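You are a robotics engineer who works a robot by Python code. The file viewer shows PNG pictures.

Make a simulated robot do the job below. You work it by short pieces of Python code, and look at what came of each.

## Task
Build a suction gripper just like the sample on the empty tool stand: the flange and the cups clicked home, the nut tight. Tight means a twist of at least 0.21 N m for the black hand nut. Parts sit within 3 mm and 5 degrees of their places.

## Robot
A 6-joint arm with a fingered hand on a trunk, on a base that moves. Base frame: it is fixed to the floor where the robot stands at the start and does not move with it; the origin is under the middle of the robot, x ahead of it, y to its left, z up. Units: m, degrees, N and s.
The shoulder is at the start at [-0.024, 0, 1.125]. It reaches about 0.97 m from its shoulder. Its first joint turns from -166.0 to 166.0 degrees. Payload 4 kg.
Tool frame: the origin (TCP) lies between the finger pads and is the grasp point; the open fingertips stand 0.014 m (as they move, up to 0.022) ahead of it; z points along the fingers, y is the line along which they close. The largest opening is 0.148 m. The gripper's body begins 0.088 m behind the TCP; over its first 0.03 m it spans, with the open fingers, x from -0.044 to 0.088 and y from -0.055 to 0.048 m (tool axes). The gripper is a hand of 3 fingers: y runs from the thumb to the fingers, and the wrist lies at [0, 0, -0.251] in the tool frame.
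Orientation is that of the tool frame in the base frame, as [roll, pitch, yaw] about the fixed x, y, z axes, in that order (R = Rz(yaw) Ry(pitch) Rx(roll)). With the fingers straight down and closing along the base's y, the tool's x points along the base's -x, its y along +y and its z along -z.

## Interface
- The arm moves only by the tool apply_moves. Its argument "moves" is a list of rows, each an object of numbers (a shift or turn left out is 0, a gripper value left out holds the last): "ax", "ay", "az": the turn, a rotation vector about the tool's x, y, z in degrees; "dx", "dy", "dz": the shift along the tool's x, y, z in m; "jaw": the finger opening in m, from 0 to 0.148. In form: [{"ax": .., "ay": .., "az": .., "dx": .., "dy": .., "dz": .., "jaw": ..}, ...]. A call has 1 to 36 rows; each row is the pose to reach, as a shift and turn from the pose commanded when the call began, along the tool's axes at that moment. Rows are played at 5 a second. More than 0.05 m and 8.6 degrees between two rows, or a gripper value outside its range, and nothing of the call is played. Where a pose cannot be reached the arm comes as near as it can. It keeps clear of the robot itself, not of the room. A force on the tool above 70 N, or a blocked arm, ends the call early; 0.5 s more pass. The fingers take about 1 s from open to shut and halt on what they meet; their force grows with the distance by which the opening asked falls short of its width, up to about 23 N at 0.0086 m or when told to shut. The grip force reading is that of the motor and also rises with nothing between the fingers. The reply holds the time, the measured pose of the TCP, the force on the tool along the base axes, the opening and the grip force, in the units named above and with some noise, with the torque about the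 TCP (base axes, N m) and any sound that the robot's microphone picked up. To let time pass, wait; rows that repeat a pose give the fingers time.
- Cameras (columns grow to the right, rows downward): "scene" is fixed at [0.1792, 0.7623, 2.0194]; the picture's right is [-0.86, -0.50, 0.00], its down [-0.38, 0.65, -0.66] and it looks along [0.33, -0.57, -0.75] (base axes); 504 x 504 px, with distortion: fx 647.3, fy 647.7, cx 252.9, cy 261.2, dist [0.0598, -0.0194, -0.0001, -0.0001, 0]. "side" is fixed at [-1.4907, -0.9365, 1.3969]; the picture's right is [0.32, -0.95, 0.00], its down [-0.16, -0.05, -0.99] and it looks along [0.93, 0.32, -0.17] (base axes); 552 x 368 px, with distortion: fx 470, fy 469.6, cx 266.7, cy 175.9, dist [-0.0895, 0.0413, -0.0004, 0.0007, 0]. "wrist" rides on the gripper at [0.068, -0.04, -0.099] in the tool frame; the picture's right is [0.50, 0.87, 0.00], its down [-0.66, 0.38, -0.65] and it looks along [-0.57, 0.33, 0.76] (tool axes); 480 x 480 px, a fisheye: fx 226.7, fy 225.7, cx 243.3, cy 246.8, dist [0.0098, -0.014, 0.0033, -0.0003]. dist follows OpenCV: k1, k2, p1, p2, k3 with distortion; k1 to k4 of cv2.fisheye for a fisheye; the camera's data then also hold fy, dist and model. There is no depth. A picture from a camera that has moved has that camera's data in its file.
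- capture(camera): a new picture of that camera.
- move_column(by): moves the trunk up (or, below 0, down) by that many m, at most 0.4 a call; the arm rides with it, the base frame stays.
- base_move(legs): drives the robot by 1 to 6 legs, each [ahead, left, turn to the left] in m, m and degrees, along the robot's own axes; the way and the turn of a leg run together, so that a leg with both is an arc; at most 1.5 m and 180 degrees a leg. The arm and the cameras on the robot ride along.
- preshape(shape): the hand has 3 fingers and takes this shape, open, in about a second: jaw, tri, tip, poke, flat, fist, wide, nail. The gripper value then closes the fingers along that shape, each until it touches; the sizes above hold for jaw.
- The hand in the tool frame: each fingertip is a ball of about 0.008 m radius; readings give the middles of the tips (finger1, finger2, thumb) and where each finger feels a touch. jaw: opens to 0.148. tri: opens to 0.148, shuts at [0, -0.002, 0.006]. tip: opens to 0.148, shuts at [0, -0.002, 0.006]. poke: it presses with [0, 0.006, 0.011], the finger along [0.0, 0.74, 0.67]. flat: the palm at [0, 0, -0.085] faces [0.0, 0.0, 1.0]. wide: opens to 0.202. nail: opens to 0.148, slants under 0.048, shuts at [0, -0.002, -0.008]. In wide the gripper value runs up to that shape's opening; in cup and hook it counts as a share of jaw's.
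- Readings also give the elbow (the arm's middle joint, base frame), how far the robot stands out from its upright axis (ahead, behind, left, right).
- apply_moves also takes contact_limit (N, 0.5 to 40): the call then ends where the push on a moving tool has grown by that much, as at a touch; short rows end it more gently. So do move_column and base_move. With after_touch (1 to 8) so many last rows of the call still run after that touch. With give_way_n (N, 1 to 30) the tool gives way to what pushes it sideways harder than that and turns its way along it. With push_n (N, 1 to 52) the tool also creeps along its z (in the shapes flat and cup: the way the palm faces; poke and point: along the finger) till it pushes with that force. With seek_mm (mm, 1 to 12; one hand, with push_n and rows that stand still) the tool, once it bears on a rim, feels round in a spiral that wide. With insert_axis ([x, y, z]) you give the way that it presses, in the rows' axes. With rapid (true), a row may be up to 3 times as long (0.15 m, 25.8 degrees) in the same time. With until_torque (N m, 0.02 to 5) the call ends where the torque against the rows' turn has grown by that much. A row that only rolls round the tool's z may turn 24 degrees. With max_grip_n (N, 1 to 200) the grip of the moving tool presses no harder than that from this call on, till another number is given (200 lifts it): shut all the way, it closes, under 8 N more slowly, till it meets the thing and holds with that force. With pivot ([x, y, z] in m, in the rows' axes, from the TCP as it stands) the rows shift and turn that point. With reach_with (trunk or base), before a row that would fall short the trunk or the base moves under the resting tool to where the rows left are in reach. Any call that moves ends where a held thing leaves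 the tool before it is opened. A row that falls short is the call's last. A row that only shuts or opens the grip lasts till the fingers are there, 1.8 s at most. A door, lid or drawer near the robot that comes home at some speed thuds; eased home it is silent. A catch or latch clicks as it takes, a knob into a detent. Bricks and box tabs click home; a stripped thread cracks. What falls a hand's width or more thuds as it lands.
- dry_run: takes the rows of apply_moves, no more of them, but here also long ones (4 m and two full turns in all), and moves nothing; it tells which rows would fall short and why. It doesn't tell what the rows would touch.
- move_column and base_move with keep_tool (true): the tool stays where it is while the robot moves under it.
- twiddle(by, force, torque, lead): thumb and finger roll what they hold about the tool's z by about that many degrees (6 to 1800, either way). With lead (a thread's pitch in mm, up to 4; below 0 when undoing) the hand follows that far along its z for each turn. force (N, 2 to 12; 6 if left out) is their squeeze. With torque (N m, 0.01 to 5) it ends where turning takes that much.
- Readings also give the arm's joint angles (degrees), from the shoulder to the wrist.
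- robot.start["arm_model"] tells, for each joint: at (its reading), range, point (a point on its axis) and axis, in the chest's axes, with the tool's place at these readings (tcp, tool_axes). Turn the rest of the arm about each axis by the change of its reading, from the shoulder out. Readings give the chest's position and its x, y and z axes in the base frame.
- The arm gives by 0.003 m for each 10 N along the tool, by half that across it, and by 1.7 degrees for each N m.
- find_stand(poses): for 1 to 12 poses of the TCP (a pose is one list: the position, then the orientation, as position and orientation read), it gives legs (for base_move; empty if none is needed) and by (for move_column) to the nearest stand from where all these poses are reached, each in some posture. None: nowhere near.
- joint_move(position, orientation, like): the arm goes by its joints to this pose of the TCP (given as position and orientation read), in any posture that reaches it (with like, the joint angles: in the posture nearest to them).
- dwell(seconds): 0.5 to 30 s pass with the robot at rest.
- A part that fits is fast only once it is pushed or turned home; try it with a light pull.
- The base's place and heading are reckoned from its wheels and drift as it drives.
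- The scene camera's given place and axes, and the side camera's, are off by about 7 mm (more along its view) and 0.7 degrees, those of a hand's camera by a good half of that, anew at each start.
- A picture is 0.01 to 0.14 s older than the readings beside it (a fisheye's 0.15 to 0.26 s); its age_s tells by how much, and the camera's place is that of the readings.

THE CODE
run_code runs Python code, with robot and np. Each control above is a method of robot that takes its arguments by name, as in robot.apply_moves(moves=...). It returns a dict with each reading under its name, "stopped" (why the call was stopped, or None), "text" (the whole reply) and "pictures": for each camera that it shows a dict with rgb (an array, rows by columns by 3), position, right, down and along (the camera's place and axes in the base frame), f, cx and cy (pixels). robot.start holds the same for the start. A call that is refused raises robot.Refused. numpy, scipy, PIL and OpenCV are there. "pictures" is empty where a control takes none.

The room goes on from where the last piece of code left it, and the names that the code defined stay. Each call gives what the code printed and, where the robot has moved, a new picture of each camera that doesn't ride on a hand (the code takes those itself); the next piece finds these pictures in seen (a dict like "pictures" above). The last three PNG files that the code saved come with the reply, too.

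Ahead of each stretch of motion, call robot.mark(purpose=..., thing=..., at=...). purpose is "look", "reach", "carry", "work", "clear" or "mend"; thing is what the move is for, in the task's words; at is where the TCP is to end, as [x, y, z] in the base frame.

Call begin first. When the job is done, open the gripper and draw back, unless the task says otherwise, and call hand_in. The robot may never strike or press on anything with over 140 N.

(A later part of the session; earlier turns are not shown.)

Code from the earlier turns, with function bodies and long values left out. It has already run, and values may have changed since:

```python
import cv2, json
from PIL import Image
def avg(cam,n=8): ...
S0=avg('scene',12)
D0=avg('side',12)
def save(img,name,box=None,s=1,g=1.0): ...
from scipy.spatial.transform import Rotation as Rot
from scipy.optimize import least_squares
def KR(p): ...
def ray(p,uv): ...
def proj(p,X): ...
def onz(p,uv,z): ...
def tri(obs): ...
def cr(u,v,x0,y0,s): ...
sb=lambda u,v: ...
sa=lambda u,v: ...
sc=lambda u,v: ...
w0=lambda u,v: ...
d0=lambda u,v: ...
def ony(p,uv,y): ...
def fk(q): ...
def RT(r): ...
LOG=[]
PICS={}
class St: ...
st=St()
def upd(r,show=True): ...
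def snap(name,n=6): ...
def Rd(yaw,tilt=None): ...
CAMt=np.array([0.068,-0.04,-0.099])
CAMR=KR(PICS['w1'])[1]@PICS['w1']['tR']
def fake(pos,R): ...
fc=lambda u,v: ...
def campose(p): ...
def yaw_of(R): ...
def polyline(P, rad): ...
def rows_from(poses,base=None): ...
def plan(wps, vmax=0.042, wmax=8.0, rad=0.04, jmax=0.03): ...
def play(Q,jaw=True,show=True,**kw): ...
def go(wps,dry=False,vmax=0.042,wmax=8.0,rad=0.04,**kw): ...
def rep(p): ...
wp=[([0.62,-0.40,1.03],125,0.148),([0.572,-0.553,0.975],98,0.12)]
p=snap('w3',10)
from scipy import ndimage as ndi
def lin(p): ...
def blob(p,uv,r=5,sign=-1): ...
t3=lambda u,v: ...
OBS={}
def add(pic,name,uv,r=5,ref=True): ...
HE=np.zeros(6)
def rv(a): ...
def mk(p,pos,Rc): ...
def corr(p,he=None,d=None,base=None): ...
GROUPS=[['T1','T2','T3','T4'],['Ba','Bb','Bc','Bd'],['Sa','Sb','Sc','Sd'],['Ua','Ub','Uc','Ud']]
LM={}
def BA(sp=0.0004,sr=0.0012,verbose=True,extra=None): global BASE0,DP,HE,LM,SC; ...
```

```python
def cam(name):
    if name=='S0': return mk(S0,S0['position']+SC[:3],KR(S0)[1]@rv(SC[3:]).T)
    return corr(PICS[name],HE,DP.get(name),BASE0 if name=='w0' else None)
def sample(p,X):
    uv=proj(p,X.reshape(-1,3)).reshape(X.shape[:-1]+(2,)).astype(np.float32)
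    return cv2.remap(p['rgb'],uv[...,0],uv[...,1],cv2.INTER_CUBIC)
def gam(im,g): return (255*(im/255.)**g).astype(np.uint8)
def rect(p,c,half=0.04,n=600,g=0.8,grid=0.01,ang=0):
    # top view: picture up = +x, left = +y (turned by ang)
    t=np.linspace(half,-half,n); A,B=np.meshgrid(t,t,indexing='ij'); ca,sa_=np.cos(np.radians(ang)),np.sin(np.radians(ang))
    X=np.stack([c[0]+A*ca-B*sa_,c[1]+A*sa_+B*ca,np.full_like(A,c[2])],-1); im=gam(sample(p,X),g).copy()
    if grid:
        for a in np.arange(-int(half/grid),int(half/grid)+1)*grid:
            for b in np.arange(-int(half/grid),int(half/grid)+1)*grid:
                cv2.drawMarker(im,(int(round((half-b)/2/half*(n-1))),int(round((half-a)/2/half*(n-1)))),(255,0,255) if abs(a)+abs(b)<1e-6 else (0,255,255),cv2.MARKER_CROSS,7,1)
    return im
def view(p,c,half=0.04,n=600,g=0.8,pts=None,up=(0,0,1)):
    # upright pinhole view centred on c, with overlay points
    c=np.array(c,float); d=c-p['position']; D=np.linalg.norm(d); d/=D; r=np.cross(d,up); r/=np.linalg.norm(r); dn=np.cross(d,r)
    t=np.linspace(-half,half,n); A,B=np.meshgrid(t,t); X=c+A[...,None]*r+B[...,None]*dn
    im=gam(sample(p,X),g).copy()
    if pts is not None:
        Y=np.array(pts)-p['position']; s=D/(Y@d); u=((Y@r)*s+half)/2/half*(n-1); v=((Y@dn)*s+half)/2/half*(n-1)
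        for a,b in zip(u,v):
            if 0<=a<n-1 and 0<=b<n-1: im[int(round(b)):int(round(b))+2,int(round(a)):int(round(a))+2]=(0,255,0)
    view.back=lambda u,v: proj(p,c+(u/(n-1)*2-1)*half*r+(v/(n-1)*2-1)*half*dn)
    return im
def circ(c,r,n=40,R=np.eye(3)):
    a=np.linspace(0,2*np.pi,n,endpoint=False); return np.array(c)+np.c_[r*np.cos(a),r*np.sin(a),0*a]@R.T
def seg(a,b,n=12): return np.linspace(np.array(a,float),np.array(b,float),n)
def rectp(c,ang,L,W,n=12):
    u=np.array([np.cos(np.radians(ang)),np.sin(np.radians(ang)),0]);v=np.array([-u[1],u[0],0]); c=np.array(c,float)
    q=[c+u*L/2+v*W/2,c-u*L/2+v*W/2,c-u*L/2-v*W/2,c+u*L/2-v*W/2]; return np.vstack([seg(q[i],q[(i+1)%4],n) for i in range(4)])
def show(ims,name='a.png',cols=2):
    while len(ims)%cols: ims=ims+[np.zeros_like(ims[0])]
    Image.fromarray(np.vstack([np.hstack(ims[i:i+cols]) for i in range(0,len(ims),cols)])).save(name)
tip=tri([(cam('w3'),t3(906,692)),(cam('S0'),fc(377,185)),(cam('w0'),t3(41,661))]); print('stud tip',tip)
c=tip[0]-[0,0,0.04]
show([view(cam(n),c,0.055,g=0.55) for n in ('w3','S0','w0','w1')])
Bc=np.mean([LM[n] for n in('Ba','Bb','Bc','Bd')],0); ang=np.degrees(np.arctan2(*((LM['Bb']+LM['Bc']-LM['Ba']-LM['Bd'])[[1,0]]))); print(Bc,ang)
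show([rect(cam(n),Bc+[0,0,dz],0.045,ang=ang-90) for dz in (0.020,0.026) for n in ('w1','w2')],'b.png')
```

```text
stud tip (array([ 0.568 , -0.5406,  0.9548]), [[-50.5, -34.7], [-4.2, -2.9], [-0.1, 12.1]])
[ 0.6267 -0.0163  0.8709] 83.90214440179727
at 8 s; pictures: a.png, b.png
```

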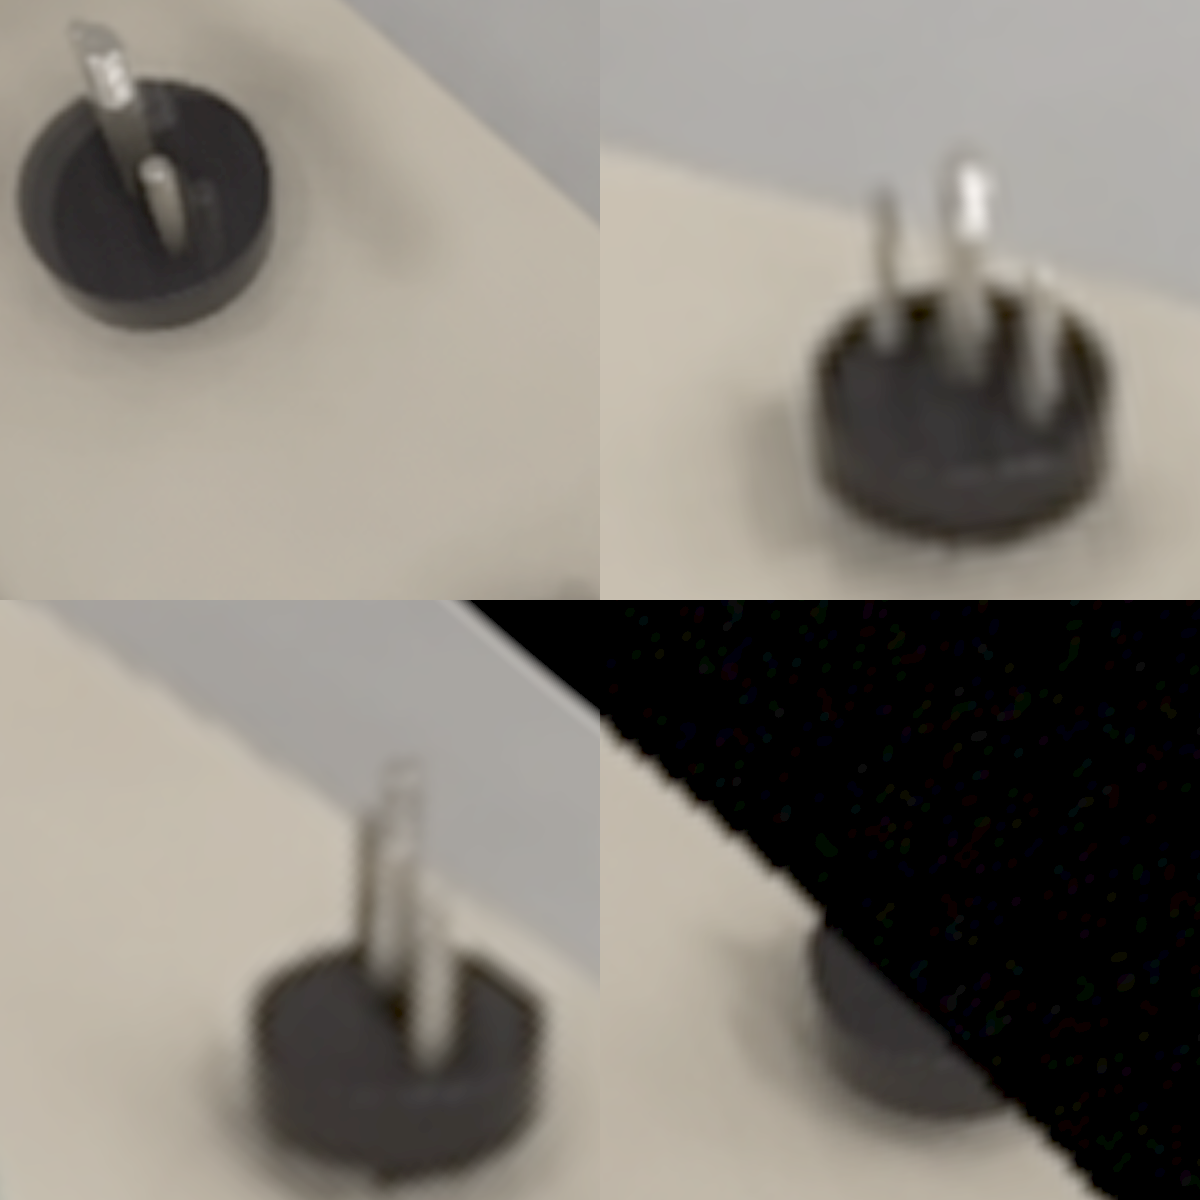

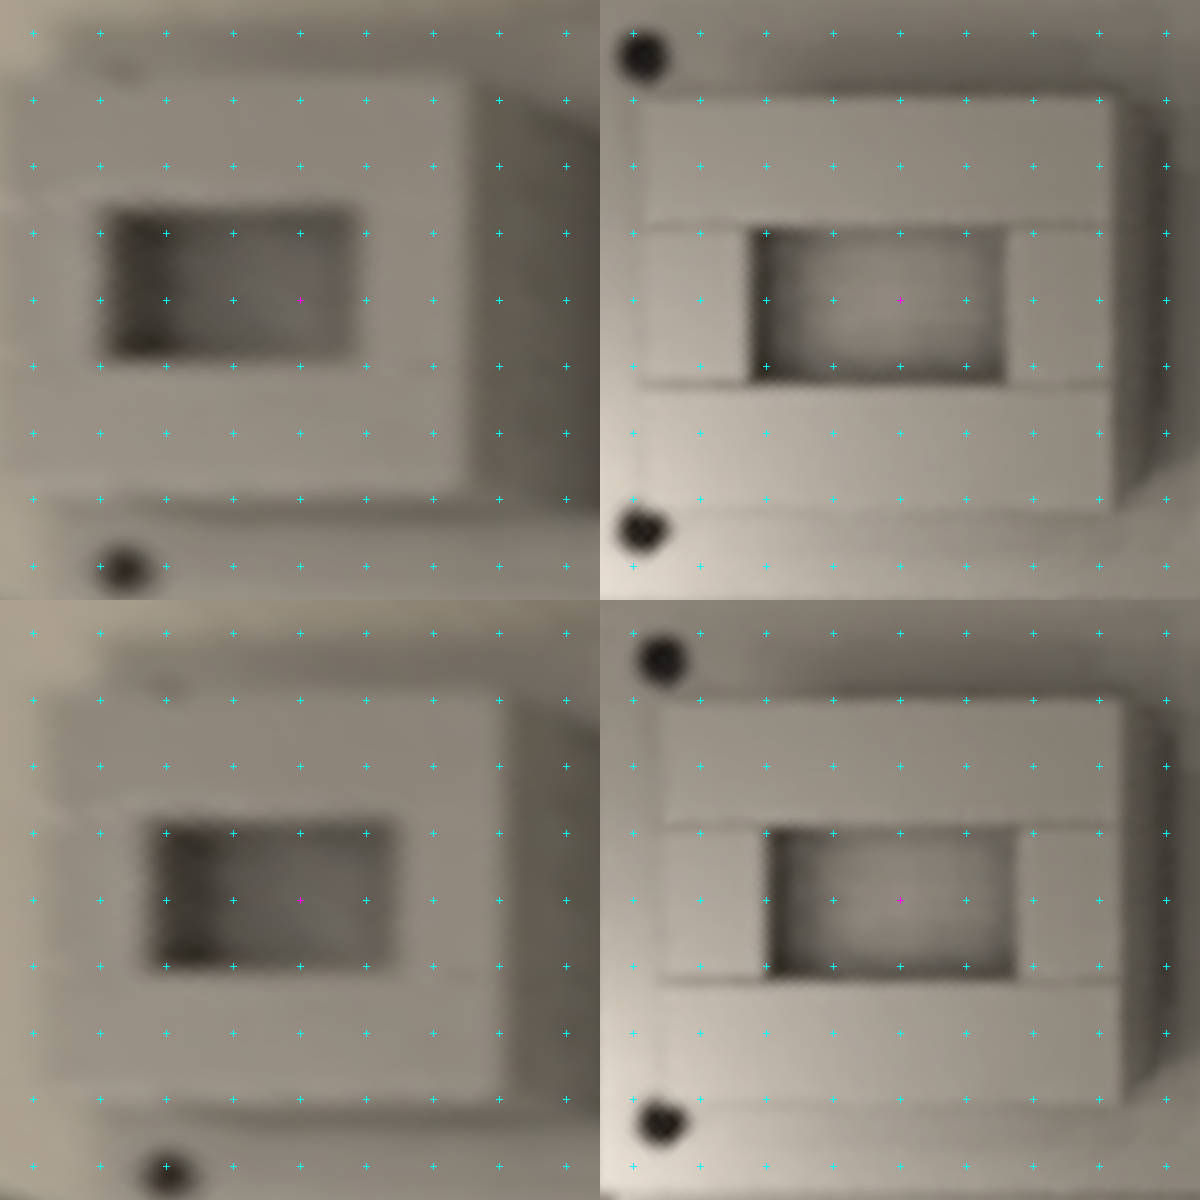

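```python
D3=avg('side',12)
def crop(img,box,s,g=1): return np.array(Image.fromarray(gam(img,g)).crop(box).resize((int((box[2]-box[0])*s),int((box[3]-box[1])*s)),Image.LANCZOS))
show([crop(D0['rgb'],(305,180,360,235),11),crop(D3['rgb'],(305,180,360,235),11)])
print(LOG[-1]['text'])
print('tip from S0,w0',tri([(cam('S0'),fc(377,185)),(cam('w0'),t3(41,661))]))
print('w3 tip on z',[onz(cam('w3'),t3(906,692),z) for z in (0.93,0.94,0.95)])
print('ej',tri([(cam('S0'),fc(668,613)),(cam('w3'),t3(498,207)),(cam('w0'),t3(113,525))]))
print([onz(cam('w3'),t3(*uv),0.863) for uv in ((251,372),(700,690),(1070,980))],[onz(cam('S0'),uv,0.863) for uv in (sb(1095,245),sb(590,2))])
```

```text
clock: 7.5
position: [0.5706, -0.554, 0.9751]
orientation: [179.9, -0.1, 98.0]
force: [0.1, 0.9, 0.3]
moment: [0.01, -0.02, 0.0]
gripper_width: 0.1191
finger_force: 0.0
shape: jaw
fingertips: [[0.0559, 0.032, 0.0066], [-0.0549, 0.031, 0.0072], [0.0, -0.0639, 0.007]]
joint angles: [60.9, 35.8, 0.0, 85.1, 8.2, 55.7, -73.7]
elbow: [0.4381, -0.2784, 1.385]
joints allow a turn about the tool's z of: [240.0, -100.0]
trunk travel left (down, up): [-0.275, 0.042]
robot x, y, heading: [0.3043, -0.0586, -0.2]
stands out: [0.324, 0.278, 0.361, 0.564]
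chest position: [0.2522, -0.059, 1.13]
chest axes: [[0.9912, -0.0045, -0.1322], [0.0045, 1.0, -0.0001], [0.1322, -0.0005, 0.9912]]
tip from S0,w0 (array([ 0.561 , -0.5587,  0.9345]), [[-0.1, 0.3], [-0.3, 0.1]])
w3 tip on z [array([ 0.6288, -0.5494,  0.93  ]), array([ 0.6215, -0.5454,  0.94  ]), array([ 0.6142, -0.5414,  0.95  ])]
ej (array([ 0.4669, -0.5164,  0.8858]), [[0.2, -0.1], [-0.5, 0.5], [0.4, 0.3]])
[array([ 0.4047, -0.6069,  0.863 ]), array([ 0.6131, -0.6257,  0.863 ]), array([ 0.9776, -0.6706,  0.863 ])] [array([ 0.4111, -0.5866,  0.863 ]), array([ 0.7331, -0.641 ,  0.863 ])]
at 8 s; pictures: a.png
```

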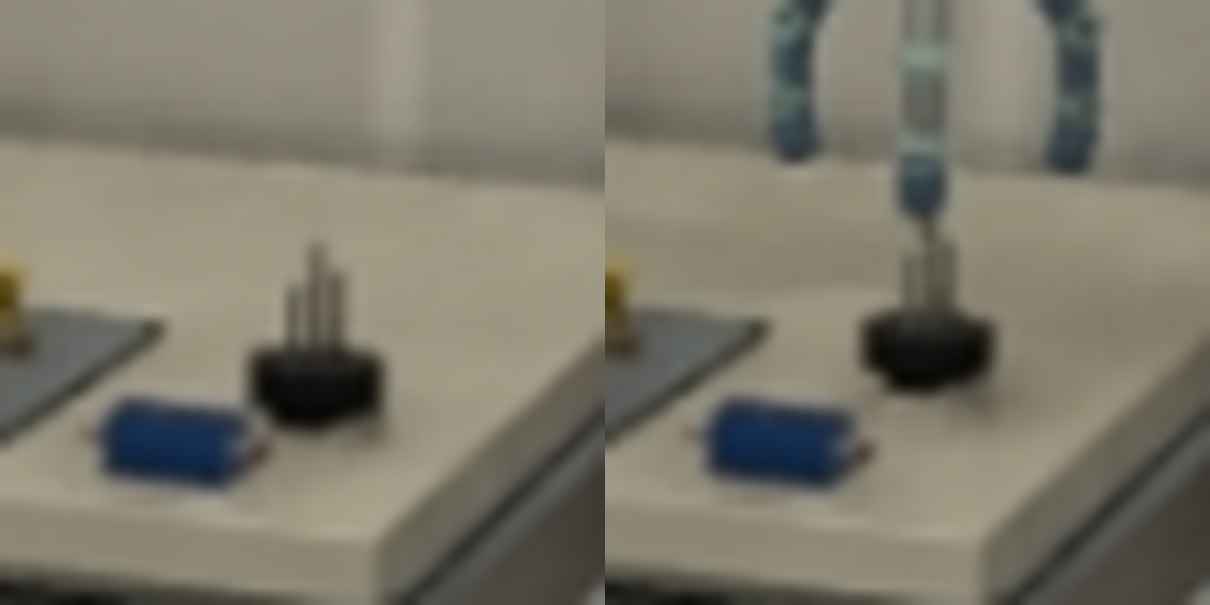

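```python
def edges(p,P,T,rng=2.0,chan=None,pol=0):
    # P: model points, T: tangents. returns edge pixel, normal, strength
    uv=proj(p,P); t=proj(p,P+T*1e-4)-uv; t/=np.linalg.norm(t,axis=1)[:,None]; nrm=np.c_[t[:,1],-t[:,0]]
    s=np.arange(-rng-0.5,rng+0.51,0.1); g=p['rgb'].astype(np.float32)
    prof=0
    for o in (-0.7,0,0.7):
        G=(uv[:,None,:]+s[None,:,None]*nrm[:,None,:]+o*t[:,None,:]).astype(np.float32)
        prof=prof+np.stack([ndi.map_coordinates(g[...,k],[G[...,1],G[...,0]],order=3,mode='nearest') for k in range(3)],-1)/3
    d=prof[:,10:]-prof[:,:-10]; ss=s[5:-5]
    if chan is None: m=np.linalg.norm(d,axis=2)
    else:
        m=d@np.array(chan,float); m=np.abs(m) if pol==0 else m*pol
    k=m.argmax(1); ok=(k>0)&(k<len(ss)-1)
    return uv+ss[k][:,None]*nrm,nrm,m.max(1)*ok
def fit(model,x0,rngs=(4,2,1.5),thr=6,prior=None,chan=None,verbose=True):
    # model(x) -> list of (cam, P, T)
    x=np.array(x0,float)
    for rng in rngs:
        M=model(x); E=[edges(m[0],m[1],m[2],rng,*(m[3:] if len(m)>3 else (chan,))) for m in M]
        def res(y):
            o=[((proj(m[0],m[1])-e[0])*e[1]).sum(1)[e[2]>thr] for m,e in zip(model(y),E)]
            if prior is not None: o.append(np.atleast_1d(prior(y))*0.3)
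            return np.concatenate(o)
        s=least_squares(res,x,x_scale=1e-3,loss='cauchy',f_scale=0.3); x=s.x
    if verbose: print('fit n',len(s.fun),'med|r|',np.median(np.abs(s.fun)).round(2),'inl',(np.abs(s.fun)<0.5).mean().round(2),x)
    return x
def arc(p,c,r,a0,a1,n=30,R=np.eye(3)):
    # arc of a level circle; angle 0 faces the camera
    v=R.T@(p['position']-np.array(c)); b=np.arctan2(v[1],v[0]); a=b+np.radians(np.linspace(a0,a1,n))
    return (p,np.array(c)+np.c_[r*np.cos(a),r*np.sin(a),0*a]@R.T,np.c_[-np.sin(a),np.cos(a),0*a]@R.T)
def side(p,c,r,z0,z1,sgn,n=8,R=np.eye(3)):
    c=np.array([c[0],c[1],0.]) if len(c)==2 else np.array(c,float); v=R.T@(p['position']-c); D=np.hypot(v[0],v[1]); b=np.arctan2(v[1],v[0])+sgn*np.arccos(min(1,r/D))
    z=np.linspace(z0,z1,n); return (p,c+np.c_[r*np.cos(b)+0*z,r*np.sin(b)+0*z,z]@R.T,np.tile(R[:,2],(n,1)))
def line(p,a,b,n=12,m=0.1):
    a=np.array(a,float);b=np.array(b,float); return (p,seg(a+(b-a)*m,b-(b-a)*m,n),np.tile((b-a)/np.linalg.norm(b-a),(n,1)))
def mpts(M,p): return np.vstack([m[1] for m in M if m[0] is p])
cS,c0,c3=cam('S0'),cam('w0'),cam('w3')
def mfl(x):
    xo,yo,xn,yn,r,zb,zt=x; M=[]
    for p,c in ((cS,(xo,yo)),(c0,(xo,yo)),(c3,(xn,yn))):
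        M+=[arc(p,[*c,zb],r,-80,80),arc(p,[*c,zt],r,100,150,10),arc(p,[*c,zt],r,210,260,10),side(p,c,r,zb+.003,zt-.003,1),side(p,c,r,zb+.003,zt-.003,-1)]
    return M
x=fit(mfl,[0.561,-0.5587,0.625,-0.5475,0.025,0.873,0.888],rngs=(6,4,2,1.5),chan=[1,1,1]); FL=x; M=mfl(x)
show([view(p,[*c,0.9],0.05,g=0.55,pts=np.vstack([mpts(M,p),seg([*c,x[6]],[*c,0.9345])])) for p,c in ((cS,x[:2]),(c0,x[:2]),(c3,x[2:4]))]+[rect(c3,[x[2],x[3],x[6]],0.04,g=0.55)])
```

```text
fit n 196 med|r| 0.19 inl 0.82 [ 0.5604 -0.5573  0.6209 -0.5466  0.0288  0.8679  0.8866]
at 8 s; pictures: a.png
```

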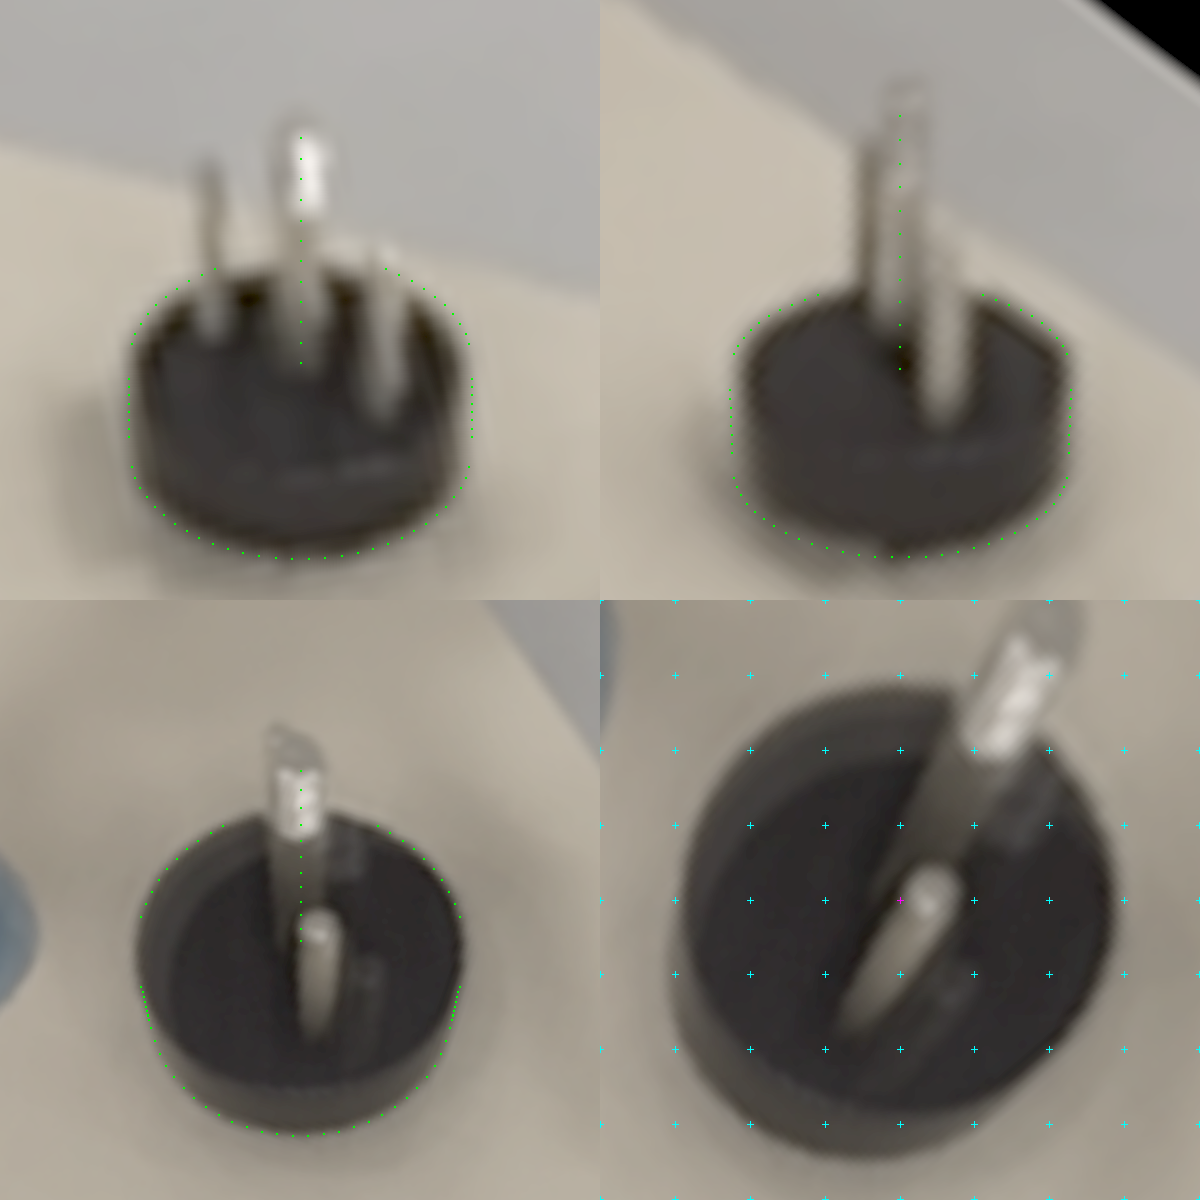

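```python
robot.mark(purpose='reach',thing='flange',at=[0.621,-0.5466,0.889])
wp=[([0.6215,-0.5456,0.955],98,0.09),([0.6215,-0.5456,0.890],98,0.08)]
go(wp,vmax=0.025,rad=0.03)
print(st.r['fingertips'])
p=snap('w4',10); rep(p)
c4=cam('w4')
def mfl(x):
    xn,yn,r,zb,zt=x; M=[]; c=(xn,yn)
    for p in (c3,c4):
        M+=[arc(p,[*c,zb],r,-60,60),arc(p,[*c,zt],r,100,150,10),arc(p,[*c,zt],r,210,260,10),arc(p,[*c,zt],r,-50,50,20)]
    return M
x=fit(mfl,[0.6209,-0.5466,0.028,0.871,0.887],rngs=(4,2,1.5),chan=[1,1,1],thr=3); FL=x; M=mfl(x)
save(p['rgb'],'a.png',s=2)
show([view(p,[*x[:2],0.9],0.055,g=0.55,pts=np.vstack([mpts(M,p),seg([*x[:2],x[4]],[*x[:2],0.94])])) for p in (c3,c4)],'b.png')
```

```text
clock 9.3 | positi [0.6208, -0.5463, 0.8891] | orient [179.9, -0.1, 98.1] | force [-0.5, 0.2, 0.0] | moment [0.02, -0.02, -0.01] | grippe 0.0771 | finger 0.1
    {"joints allow a turn about the tool's z of": [240.0, -100.0]}
[[0.0399, 0.0229, 0.0061], [-0.0407, 0.0226, 0.0063], [0.0007, -0.0468, 0.0065]]
cam-TCP [ 0.6212 -0.5452  0.8894] [179.88  -0.02  98.24]  read-cam mm [-0.4 -1.1 -0.3]  cmd-cam mm [ 0.3 -0.4  0.6] q [55.4, 45.1, 0.0, 82.0, 8.4, 48.8, -69.1]
fit n 111 med|r| 0.17 inl 0.68 [ 0.6226 -0.5476  0.0296  0.865   0.8829]
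at 9 s; pictures: scene, side, a.png, b.png
```

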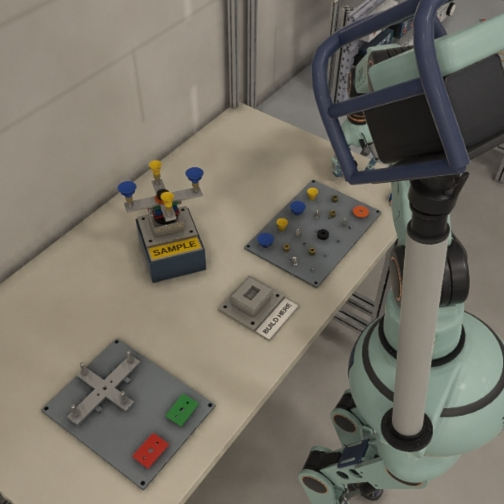

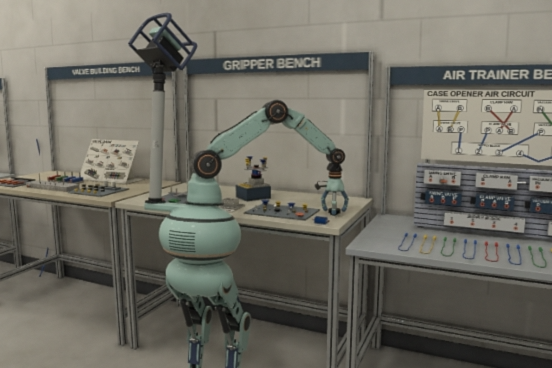

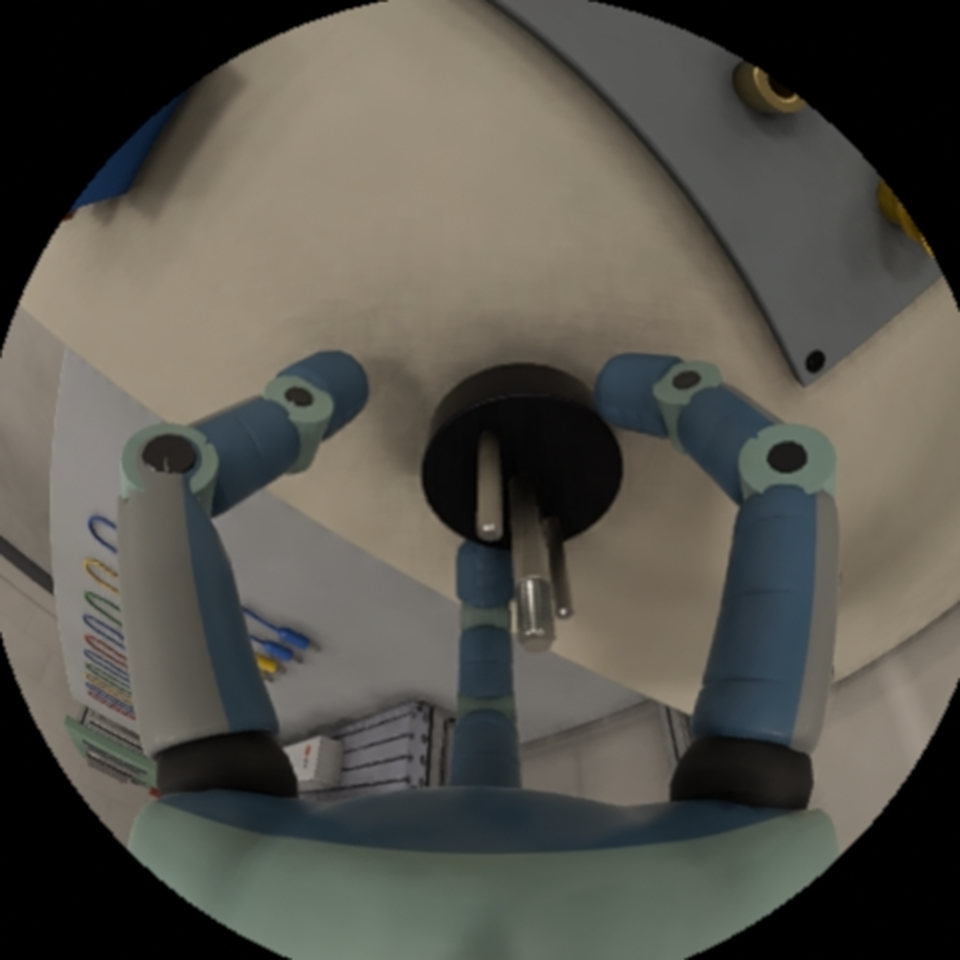

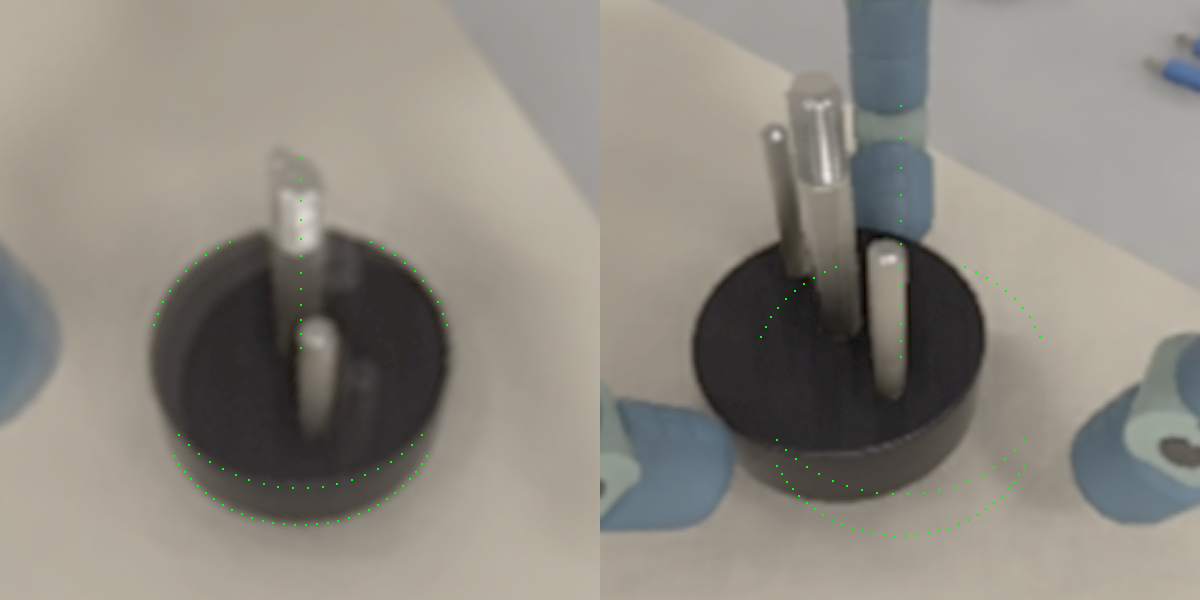

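```python
import time
time.sleep(1.0)
p=snap('w4b',8)
print('change',np.abs(p['rgb'].astype(int)-PICS['w4']['rgb']).mean(2)[170:330,200:320].max())
c4=cam('w4b')
def mfl(x):
    xn,yn,r,zb,zt=x; M=[]; c=(xn,yn); p=c4
    return [arc(p,[*c,zb],r,-40,60),arc(p,[*c,zt],r,80,150,15),arc(p,[*c,zt],r,220,290,15),arc(p,[*c,zt],r,-50,50,20),side(p,c,r,zb+.003,zt-.003,1)]
x=fit(mfl,[0.635,-0.5445,0.028,0.871,0.887],rngs=(6,4,2,1.5),chan=[1,1,1],thr=3,prior=lambda y:(y[2]-0.028)/1e-5); FL=x; M=mfl(x)
show([view(c4,[*x[:2],0.9],0.055,g=0.55,pts=np.vstack([mpts(M,c4),seg([*x[:2],x[4]],[*x[:2],0.94])])),rect(c4,[x[0],x[1],x[4]],0.04,g=0.55)],'b.png')
print(onz(c4,blob(c4,w0(815,361),6),LM['T2'][2]),LM['T2'])
```

```text
change 1.6666666666666667
fit n 80 med|r| 0.19 inl 0.91 [ 0.6327 -0.5416  0.028   0.8727  0.8919]
[ 0.6898 -0.4522  0.8682] [ 0.6879 -0.454   0.8682]
at 9 s; pictures: b.png
```

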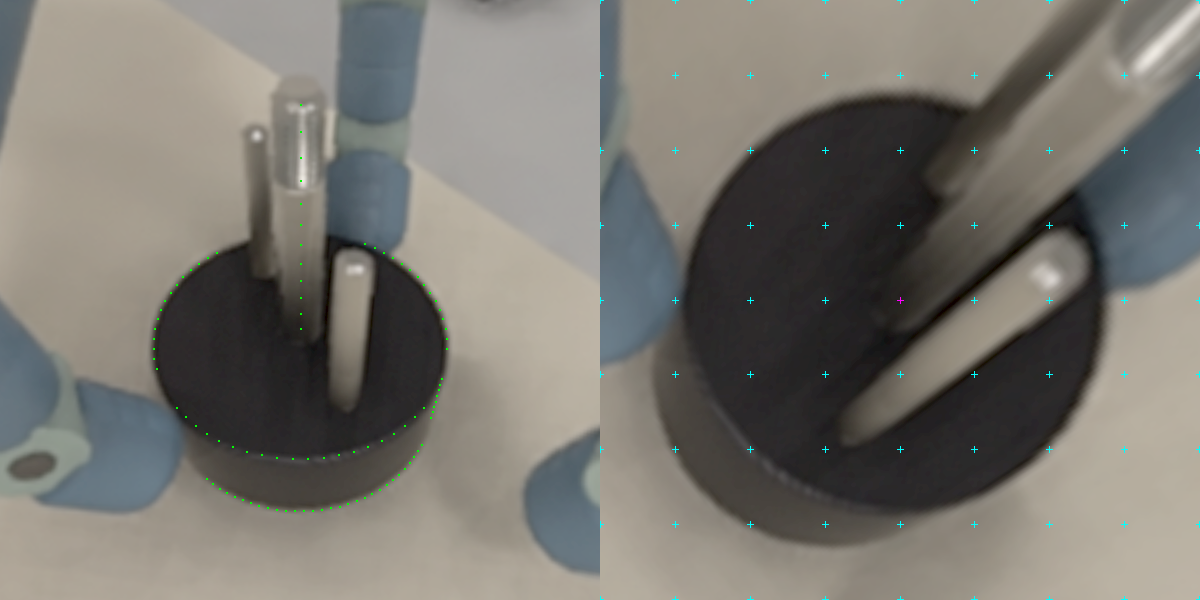

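```python
add('w4b','T2',w0(815,361),7)
del OBS[('w1','T2')], OBS[('w3','T2')]
BA(verbose=False); print(LM['T2'],LM['T3'],DP)
def sph(p,X,r,n=40):
    v=X-p['position']; D=np.linalg.norm(v); v/=D; a=np.cross(v,[0,0,1]); a/=np.linalg.norm(a); b=np.cross(v,a); th=np.linspace(0,2*np.pi,n,endpoint=False)
    return X+r*D/np.sqrt(D*D-r*r)*(np.cos(th)[:,None]*a+np.sin(th)[:,None]*b)
ims=[]
for n in ('w2','w3','w4b'):
    p=cam(n)
    for t in PICS[n]['tips']:
        X=p['TP']+p['TR']@t; ims.append(view(p,X,0.025,400,pts=sph(p,X,0.008)))
show(ims,cols=3)
```

```text
cost 12.0 n 157 105 HE mm [0.3823 2.4749 0.0963] deg [-0.1814 -0.6629  0.0289] 
 sd [1.1031 1.2064 3.9665] [0.1343 0.1516 0.1631] base [-0.001   0.0047 -0.0045]
[ 0.6876 -0.452   0.8693] [ 0.4937 -0.433   0.8692] {'w0': array([-0.    ,  0.    , -0.0001, -0.0001,  0.0003, -0.    ]), 'w1': array([ 0.0001,  0.0001,  0.0001,  0.0003,  0.0002, -0.0001]), 'w2': array([-0.0001, -0.0001,  0.0001, -0.0001, -0.0008,  0.0005]), 'w3': array([ 0.0002,  0.0002,  0.0001,  0.0003, -0.0001, -0.0004]), 'w4b': array([-0.0002, -0.0002, -0.0002, -0.0002,  0.0002,  0.    ])}
at 9 s; pictures: a.png
```

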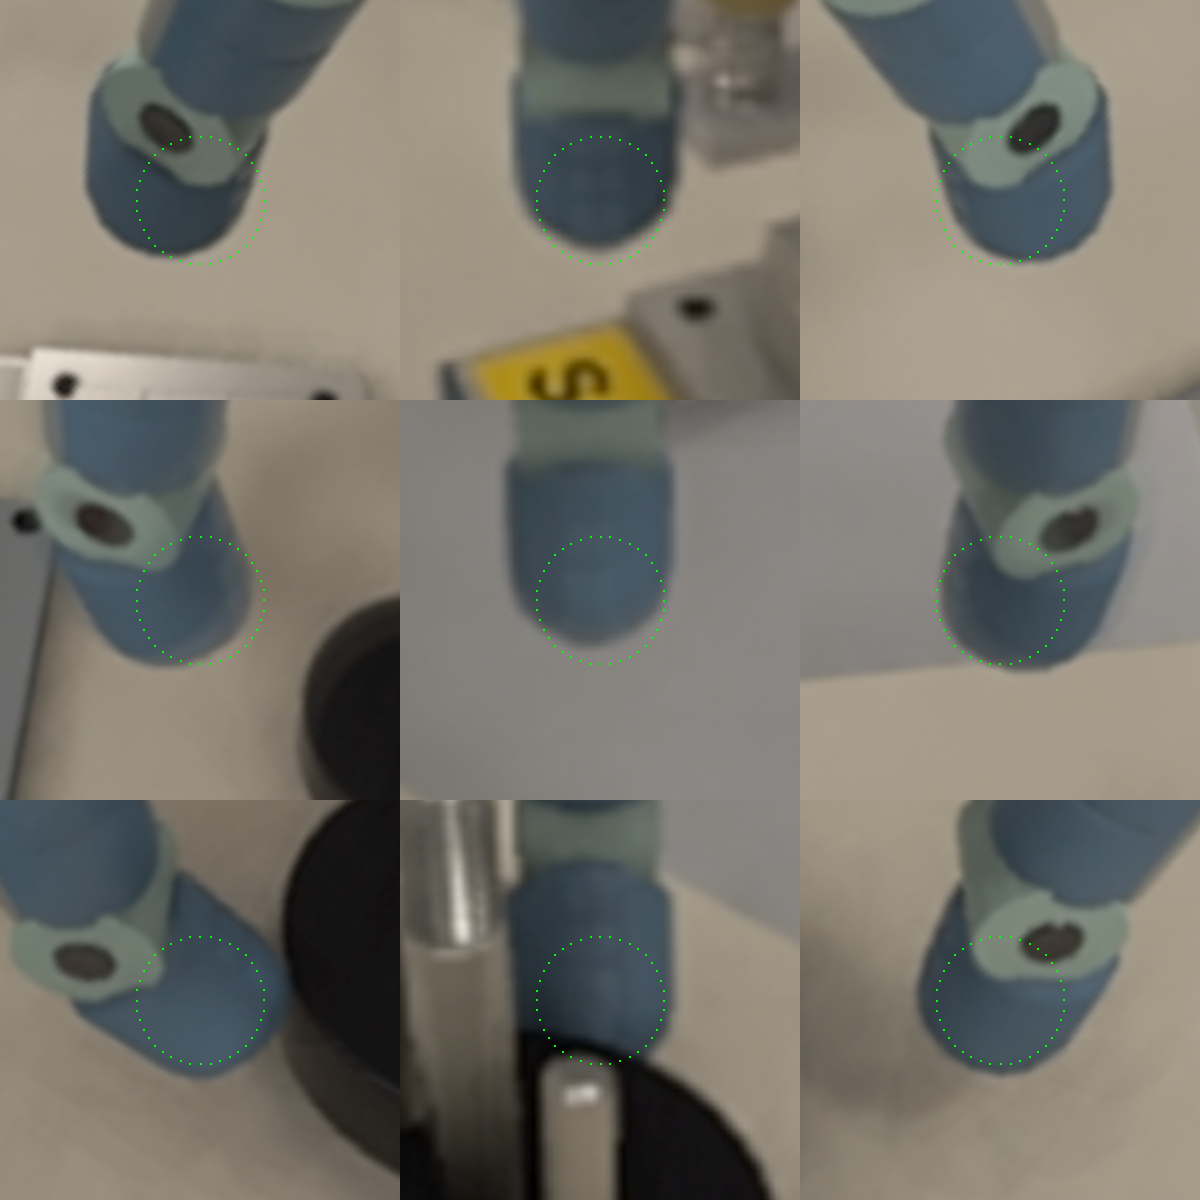

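```python
robot.mark(purpose='reach',thing='flange',at=[0.6335,-0.542,0.889])
Q=np.array([[0.627,-0.5438,0.8895,98,0.078],[0.6335,-0.5425,0.889,98,0.072],[0.6335,-0.5425,0.889,98,0.058],[0.6335,-0.5425,0.889,98,0.04],[0.6335,-0.5425,0.889,98,0.04]])
r=play(Q); print(r['text'])
p=snap('w5',6); rep(p); save(p['rgb'],'a.png',(120,120,360,360),4,0.6)
```

```text
clock 11.2 | positi [0.6336, -0.5443, 0.888] | orient [179.9, -0.1, 98.1] | force [0.4, -0.6, -0.2] | moment [0.03, 0.01, -0.05] | grippe 0.0548 | finger 22.9
    {'mean force': [0.11, -0.19, 0.25], 'touch': [[0.0238, 0.0131, 0.0043], [-0.0249, 0.0136, 0.0056], [0.0002, -0.0297, 0.0047]], "joints allow a turn about the tool's z of": [240.0, -100.0]}
clock: 11.2
position: [0.6336, -0.5443, 0.888]
orientation: [179.9, -0.1, 98.1]
force: [0.4, -0.6, -0.2]
mean force: [0.11, -0.19, 0.25]
moment: [0.03, 0.01, -0.05]
gripper_width: 0.0548
finger_force: 22.9
shape: jaw
fingertips: [[0.028, 0.0163, 0.005], [-0.0278, 0.0171, 0.0049], [0.0001, -0.0339, 0.0051]]
touch: [[0.0238, 0.0131, 0.0043], [-0.0249, 0.0136, 0.0056], [0.0002, -0.0297, 0.0047]]
joint angles: [54.3, 45.7, 0.0, 80.7, 8.3, 49.3, -67.9]
elbow: [0.4809, -0.2962, 1.3331]
joints allow a turn about the tool's z of: [240.0, -100.0]
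trunk travel left (down, up): [-0.275, 0.042]
robot x, y, heading: [0.3043, -0.0586, -0.2]
stands out: [0.384, 0.278, 0.361, 0.546]
chest position: [0.2522, -0.0591, 1.13]
chest axes: [[0.9912, -0.0045, -0.1322], [0.0046, 1.0, 0.0], [0.1322, -0.0006, 0.9912]]
cam-TCP [ 0.6328 -0.544   0.8865] [179.9    0.04  98.11]  read-cam mm [ 0.8 -0.3  1.5]  cmd-cam mm [0.7 1.5 2.5] q [54.3, 45.7, 0.0, 80.7, 8.3, 49.3, -67.9]
at 11 s; pictures: scene, side, a.png
```

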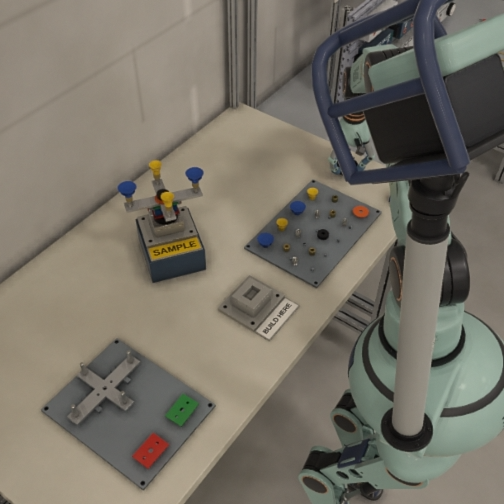

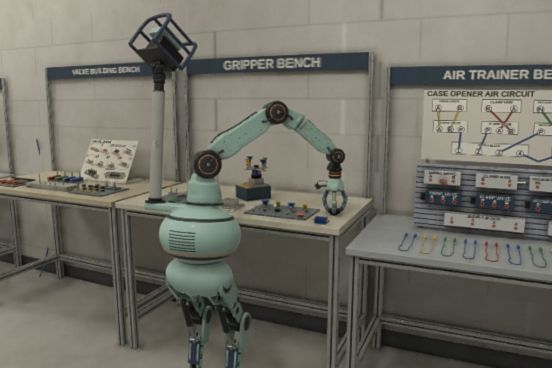

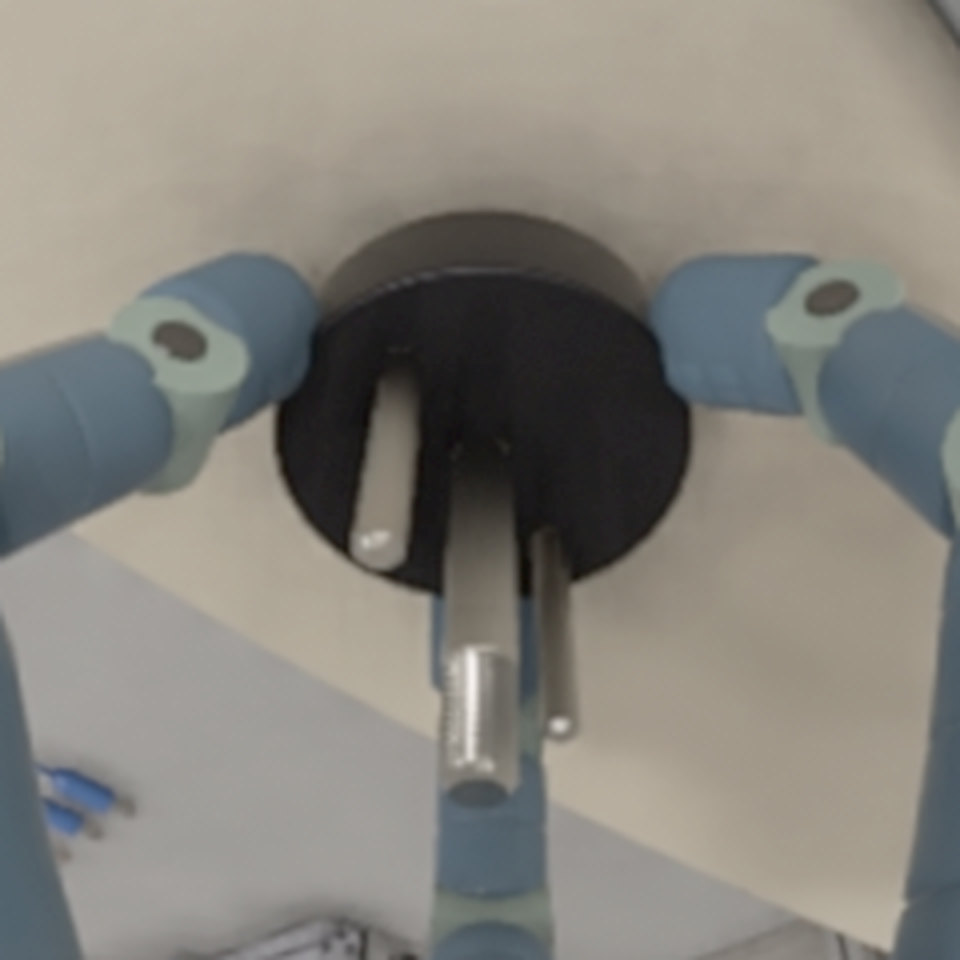

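```python
def tcam(name):
    # camera in a frame fixed to the tool, z up: axes (x, -y, -z) of the tool => same as base frame for yaw 0
    F=Rd(0); p=PICS[name]; return mk(p,F@(CAMt+HE[:3]),(F@rv(HE[3:])@CAMR.T).T)
ct=tcam('w5')
def mfl(x,p):
    cx,cy,zb,zt,ph,d,rp,rs=x; r=RFL; c=np.array([cx,cy]); u=np.array([np.cos(ph),np.sin(ph)])*d
    M=[arc(p,[*c,zb],r,-45,45),arc(p,[*c,zt],r,85,150,15),arc(p,[*c,zt],r,225,275,15),arc(p,[*c,zt],r,-45,45,20)]
    M+=[side(p,c,rs,zt+0.008,zt+0.022,s) for s in (1,-1)]
    for k in (1,-1): M+=[side(p,c+k*u,rp,zt+0.008,zt+(0.016 if k==1 else 0.026),s) for s in (1,-1)]
    return M
RFL=0.028
show([rect(ct,[0,0,z],0.04,g=0.55) for z in (0.002,0.004)])
```

```text
at 11 s; pictures: a.png
```

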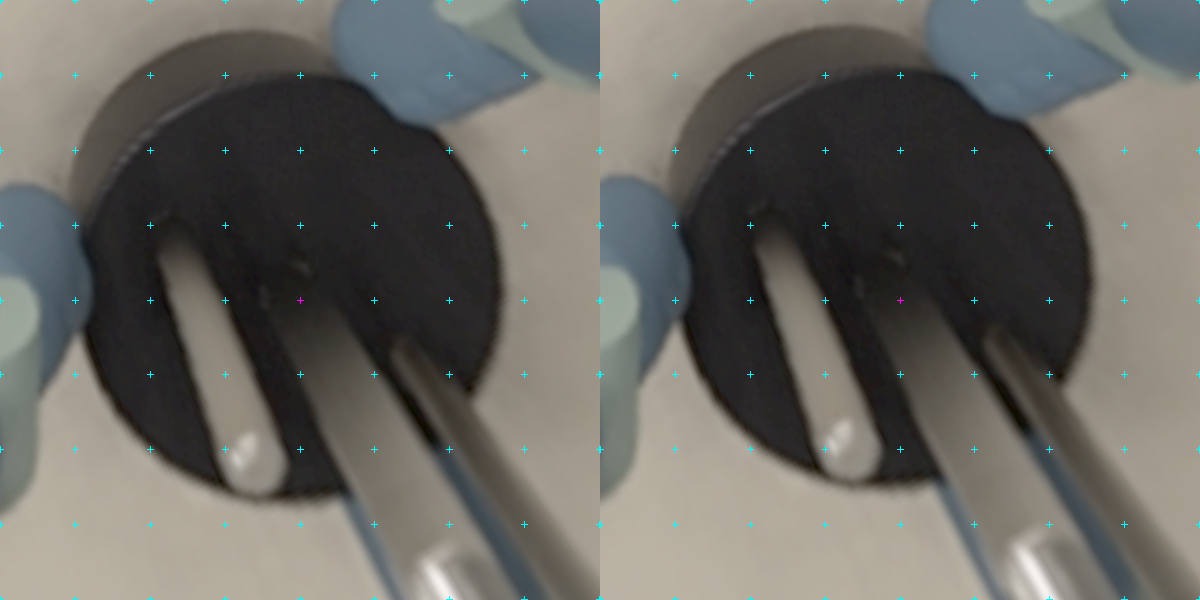

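```python
a=onz(ct,cr(379,543,120,120,4),0.032); b=onz(ct,cr(559,724,120,120,4),0.032); print(a,b,np.degrees(np.arctan2((a-b)[1],(a-b)[0])),np.linalg.norm(a-b)/2,(a+b)/2)
Bc=np.mean([LM[n] for n in('Ba','Bb','Bc','Bd')],0); ANG=np.degrees(np.arctan2(*((LM['Bb']+LM['Bc']-LM['Ba']-LM['Bd'])[[1,0]]))); print(Bc,ANG)
yw=ANG+180-61.3
robot.mark(purpose='carry',thing='flange',at=[Bc[0],Bc[1],0.918])
wp=[([0.6335,-0.5425,0.975],100,0.04),([Bc[0],Bc[1]-0.03,0.975],yw-4,0.04),([Bc[0],Bc[1],0.948],yw,0.04)]
go(wp,dry=True,rad=0.06)
go(wp,rad=0.06); print(st.r['fingertips'],st.r.get('touch'))
p=snap('w6',8); rep(p); save(p['rgb'],'a.png',s=3,g=0.8)
```

```text
[0.007  0.0161 0.032 ] [-0.0109 -0.0174  0.032 ] 61.911345635427665 0.018971625340884413 [-0.002  -0.0006  0.032 ]
[ 0.6258 -0.0171  0.8717] 83.95719977705473
17 every row is in reach
fingertips at the last pose, as now bent (base frame): [[0.594, -0.014, 0.942], [0.645, 0.008, 0.942], [0.639, -0.05, 0.942]]
clock 15.1 | positi [0.6266, -0.0194, 0.9475] | orient [179.9, 0.2, -157.3] | force [-0.1, -0.5, -1.2] | moment [0.01, 0.0, 0.01] | grippe 0.0544 | finger 23.4
    {'touch': [[0.0238, 0.0126, 0.005], [-0.0258, 0.014, 0.0049], [-0.0004, -0.0294, 0.0047]], "joints allow a turn about the tool's z of": [270.0, -70.0]}
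[[0.028, 0.0163, 0.005], [-0.0278, 0.0171, 0.0049], [0.0001, -0.0339, 0.0051]] [[0.0238, 0.0126, 0.005], [-0.0258, 0.014, 0.0049], [-0.0004, -0.0294, 0.0047]]
cam-TCP [ 0.6252 -0.0186  0.9472] [ 179.86    0.29 -157.33]  read-cam mm [ 1.4 -0.8  0.3]  cmd-cam mm [0.6 1.5 0.8] q [-7.0, 8.0, 0.0, 133.8, -1.5, 30.5, -104.7]
at 15 s; pictures: scene, side, a.png
```

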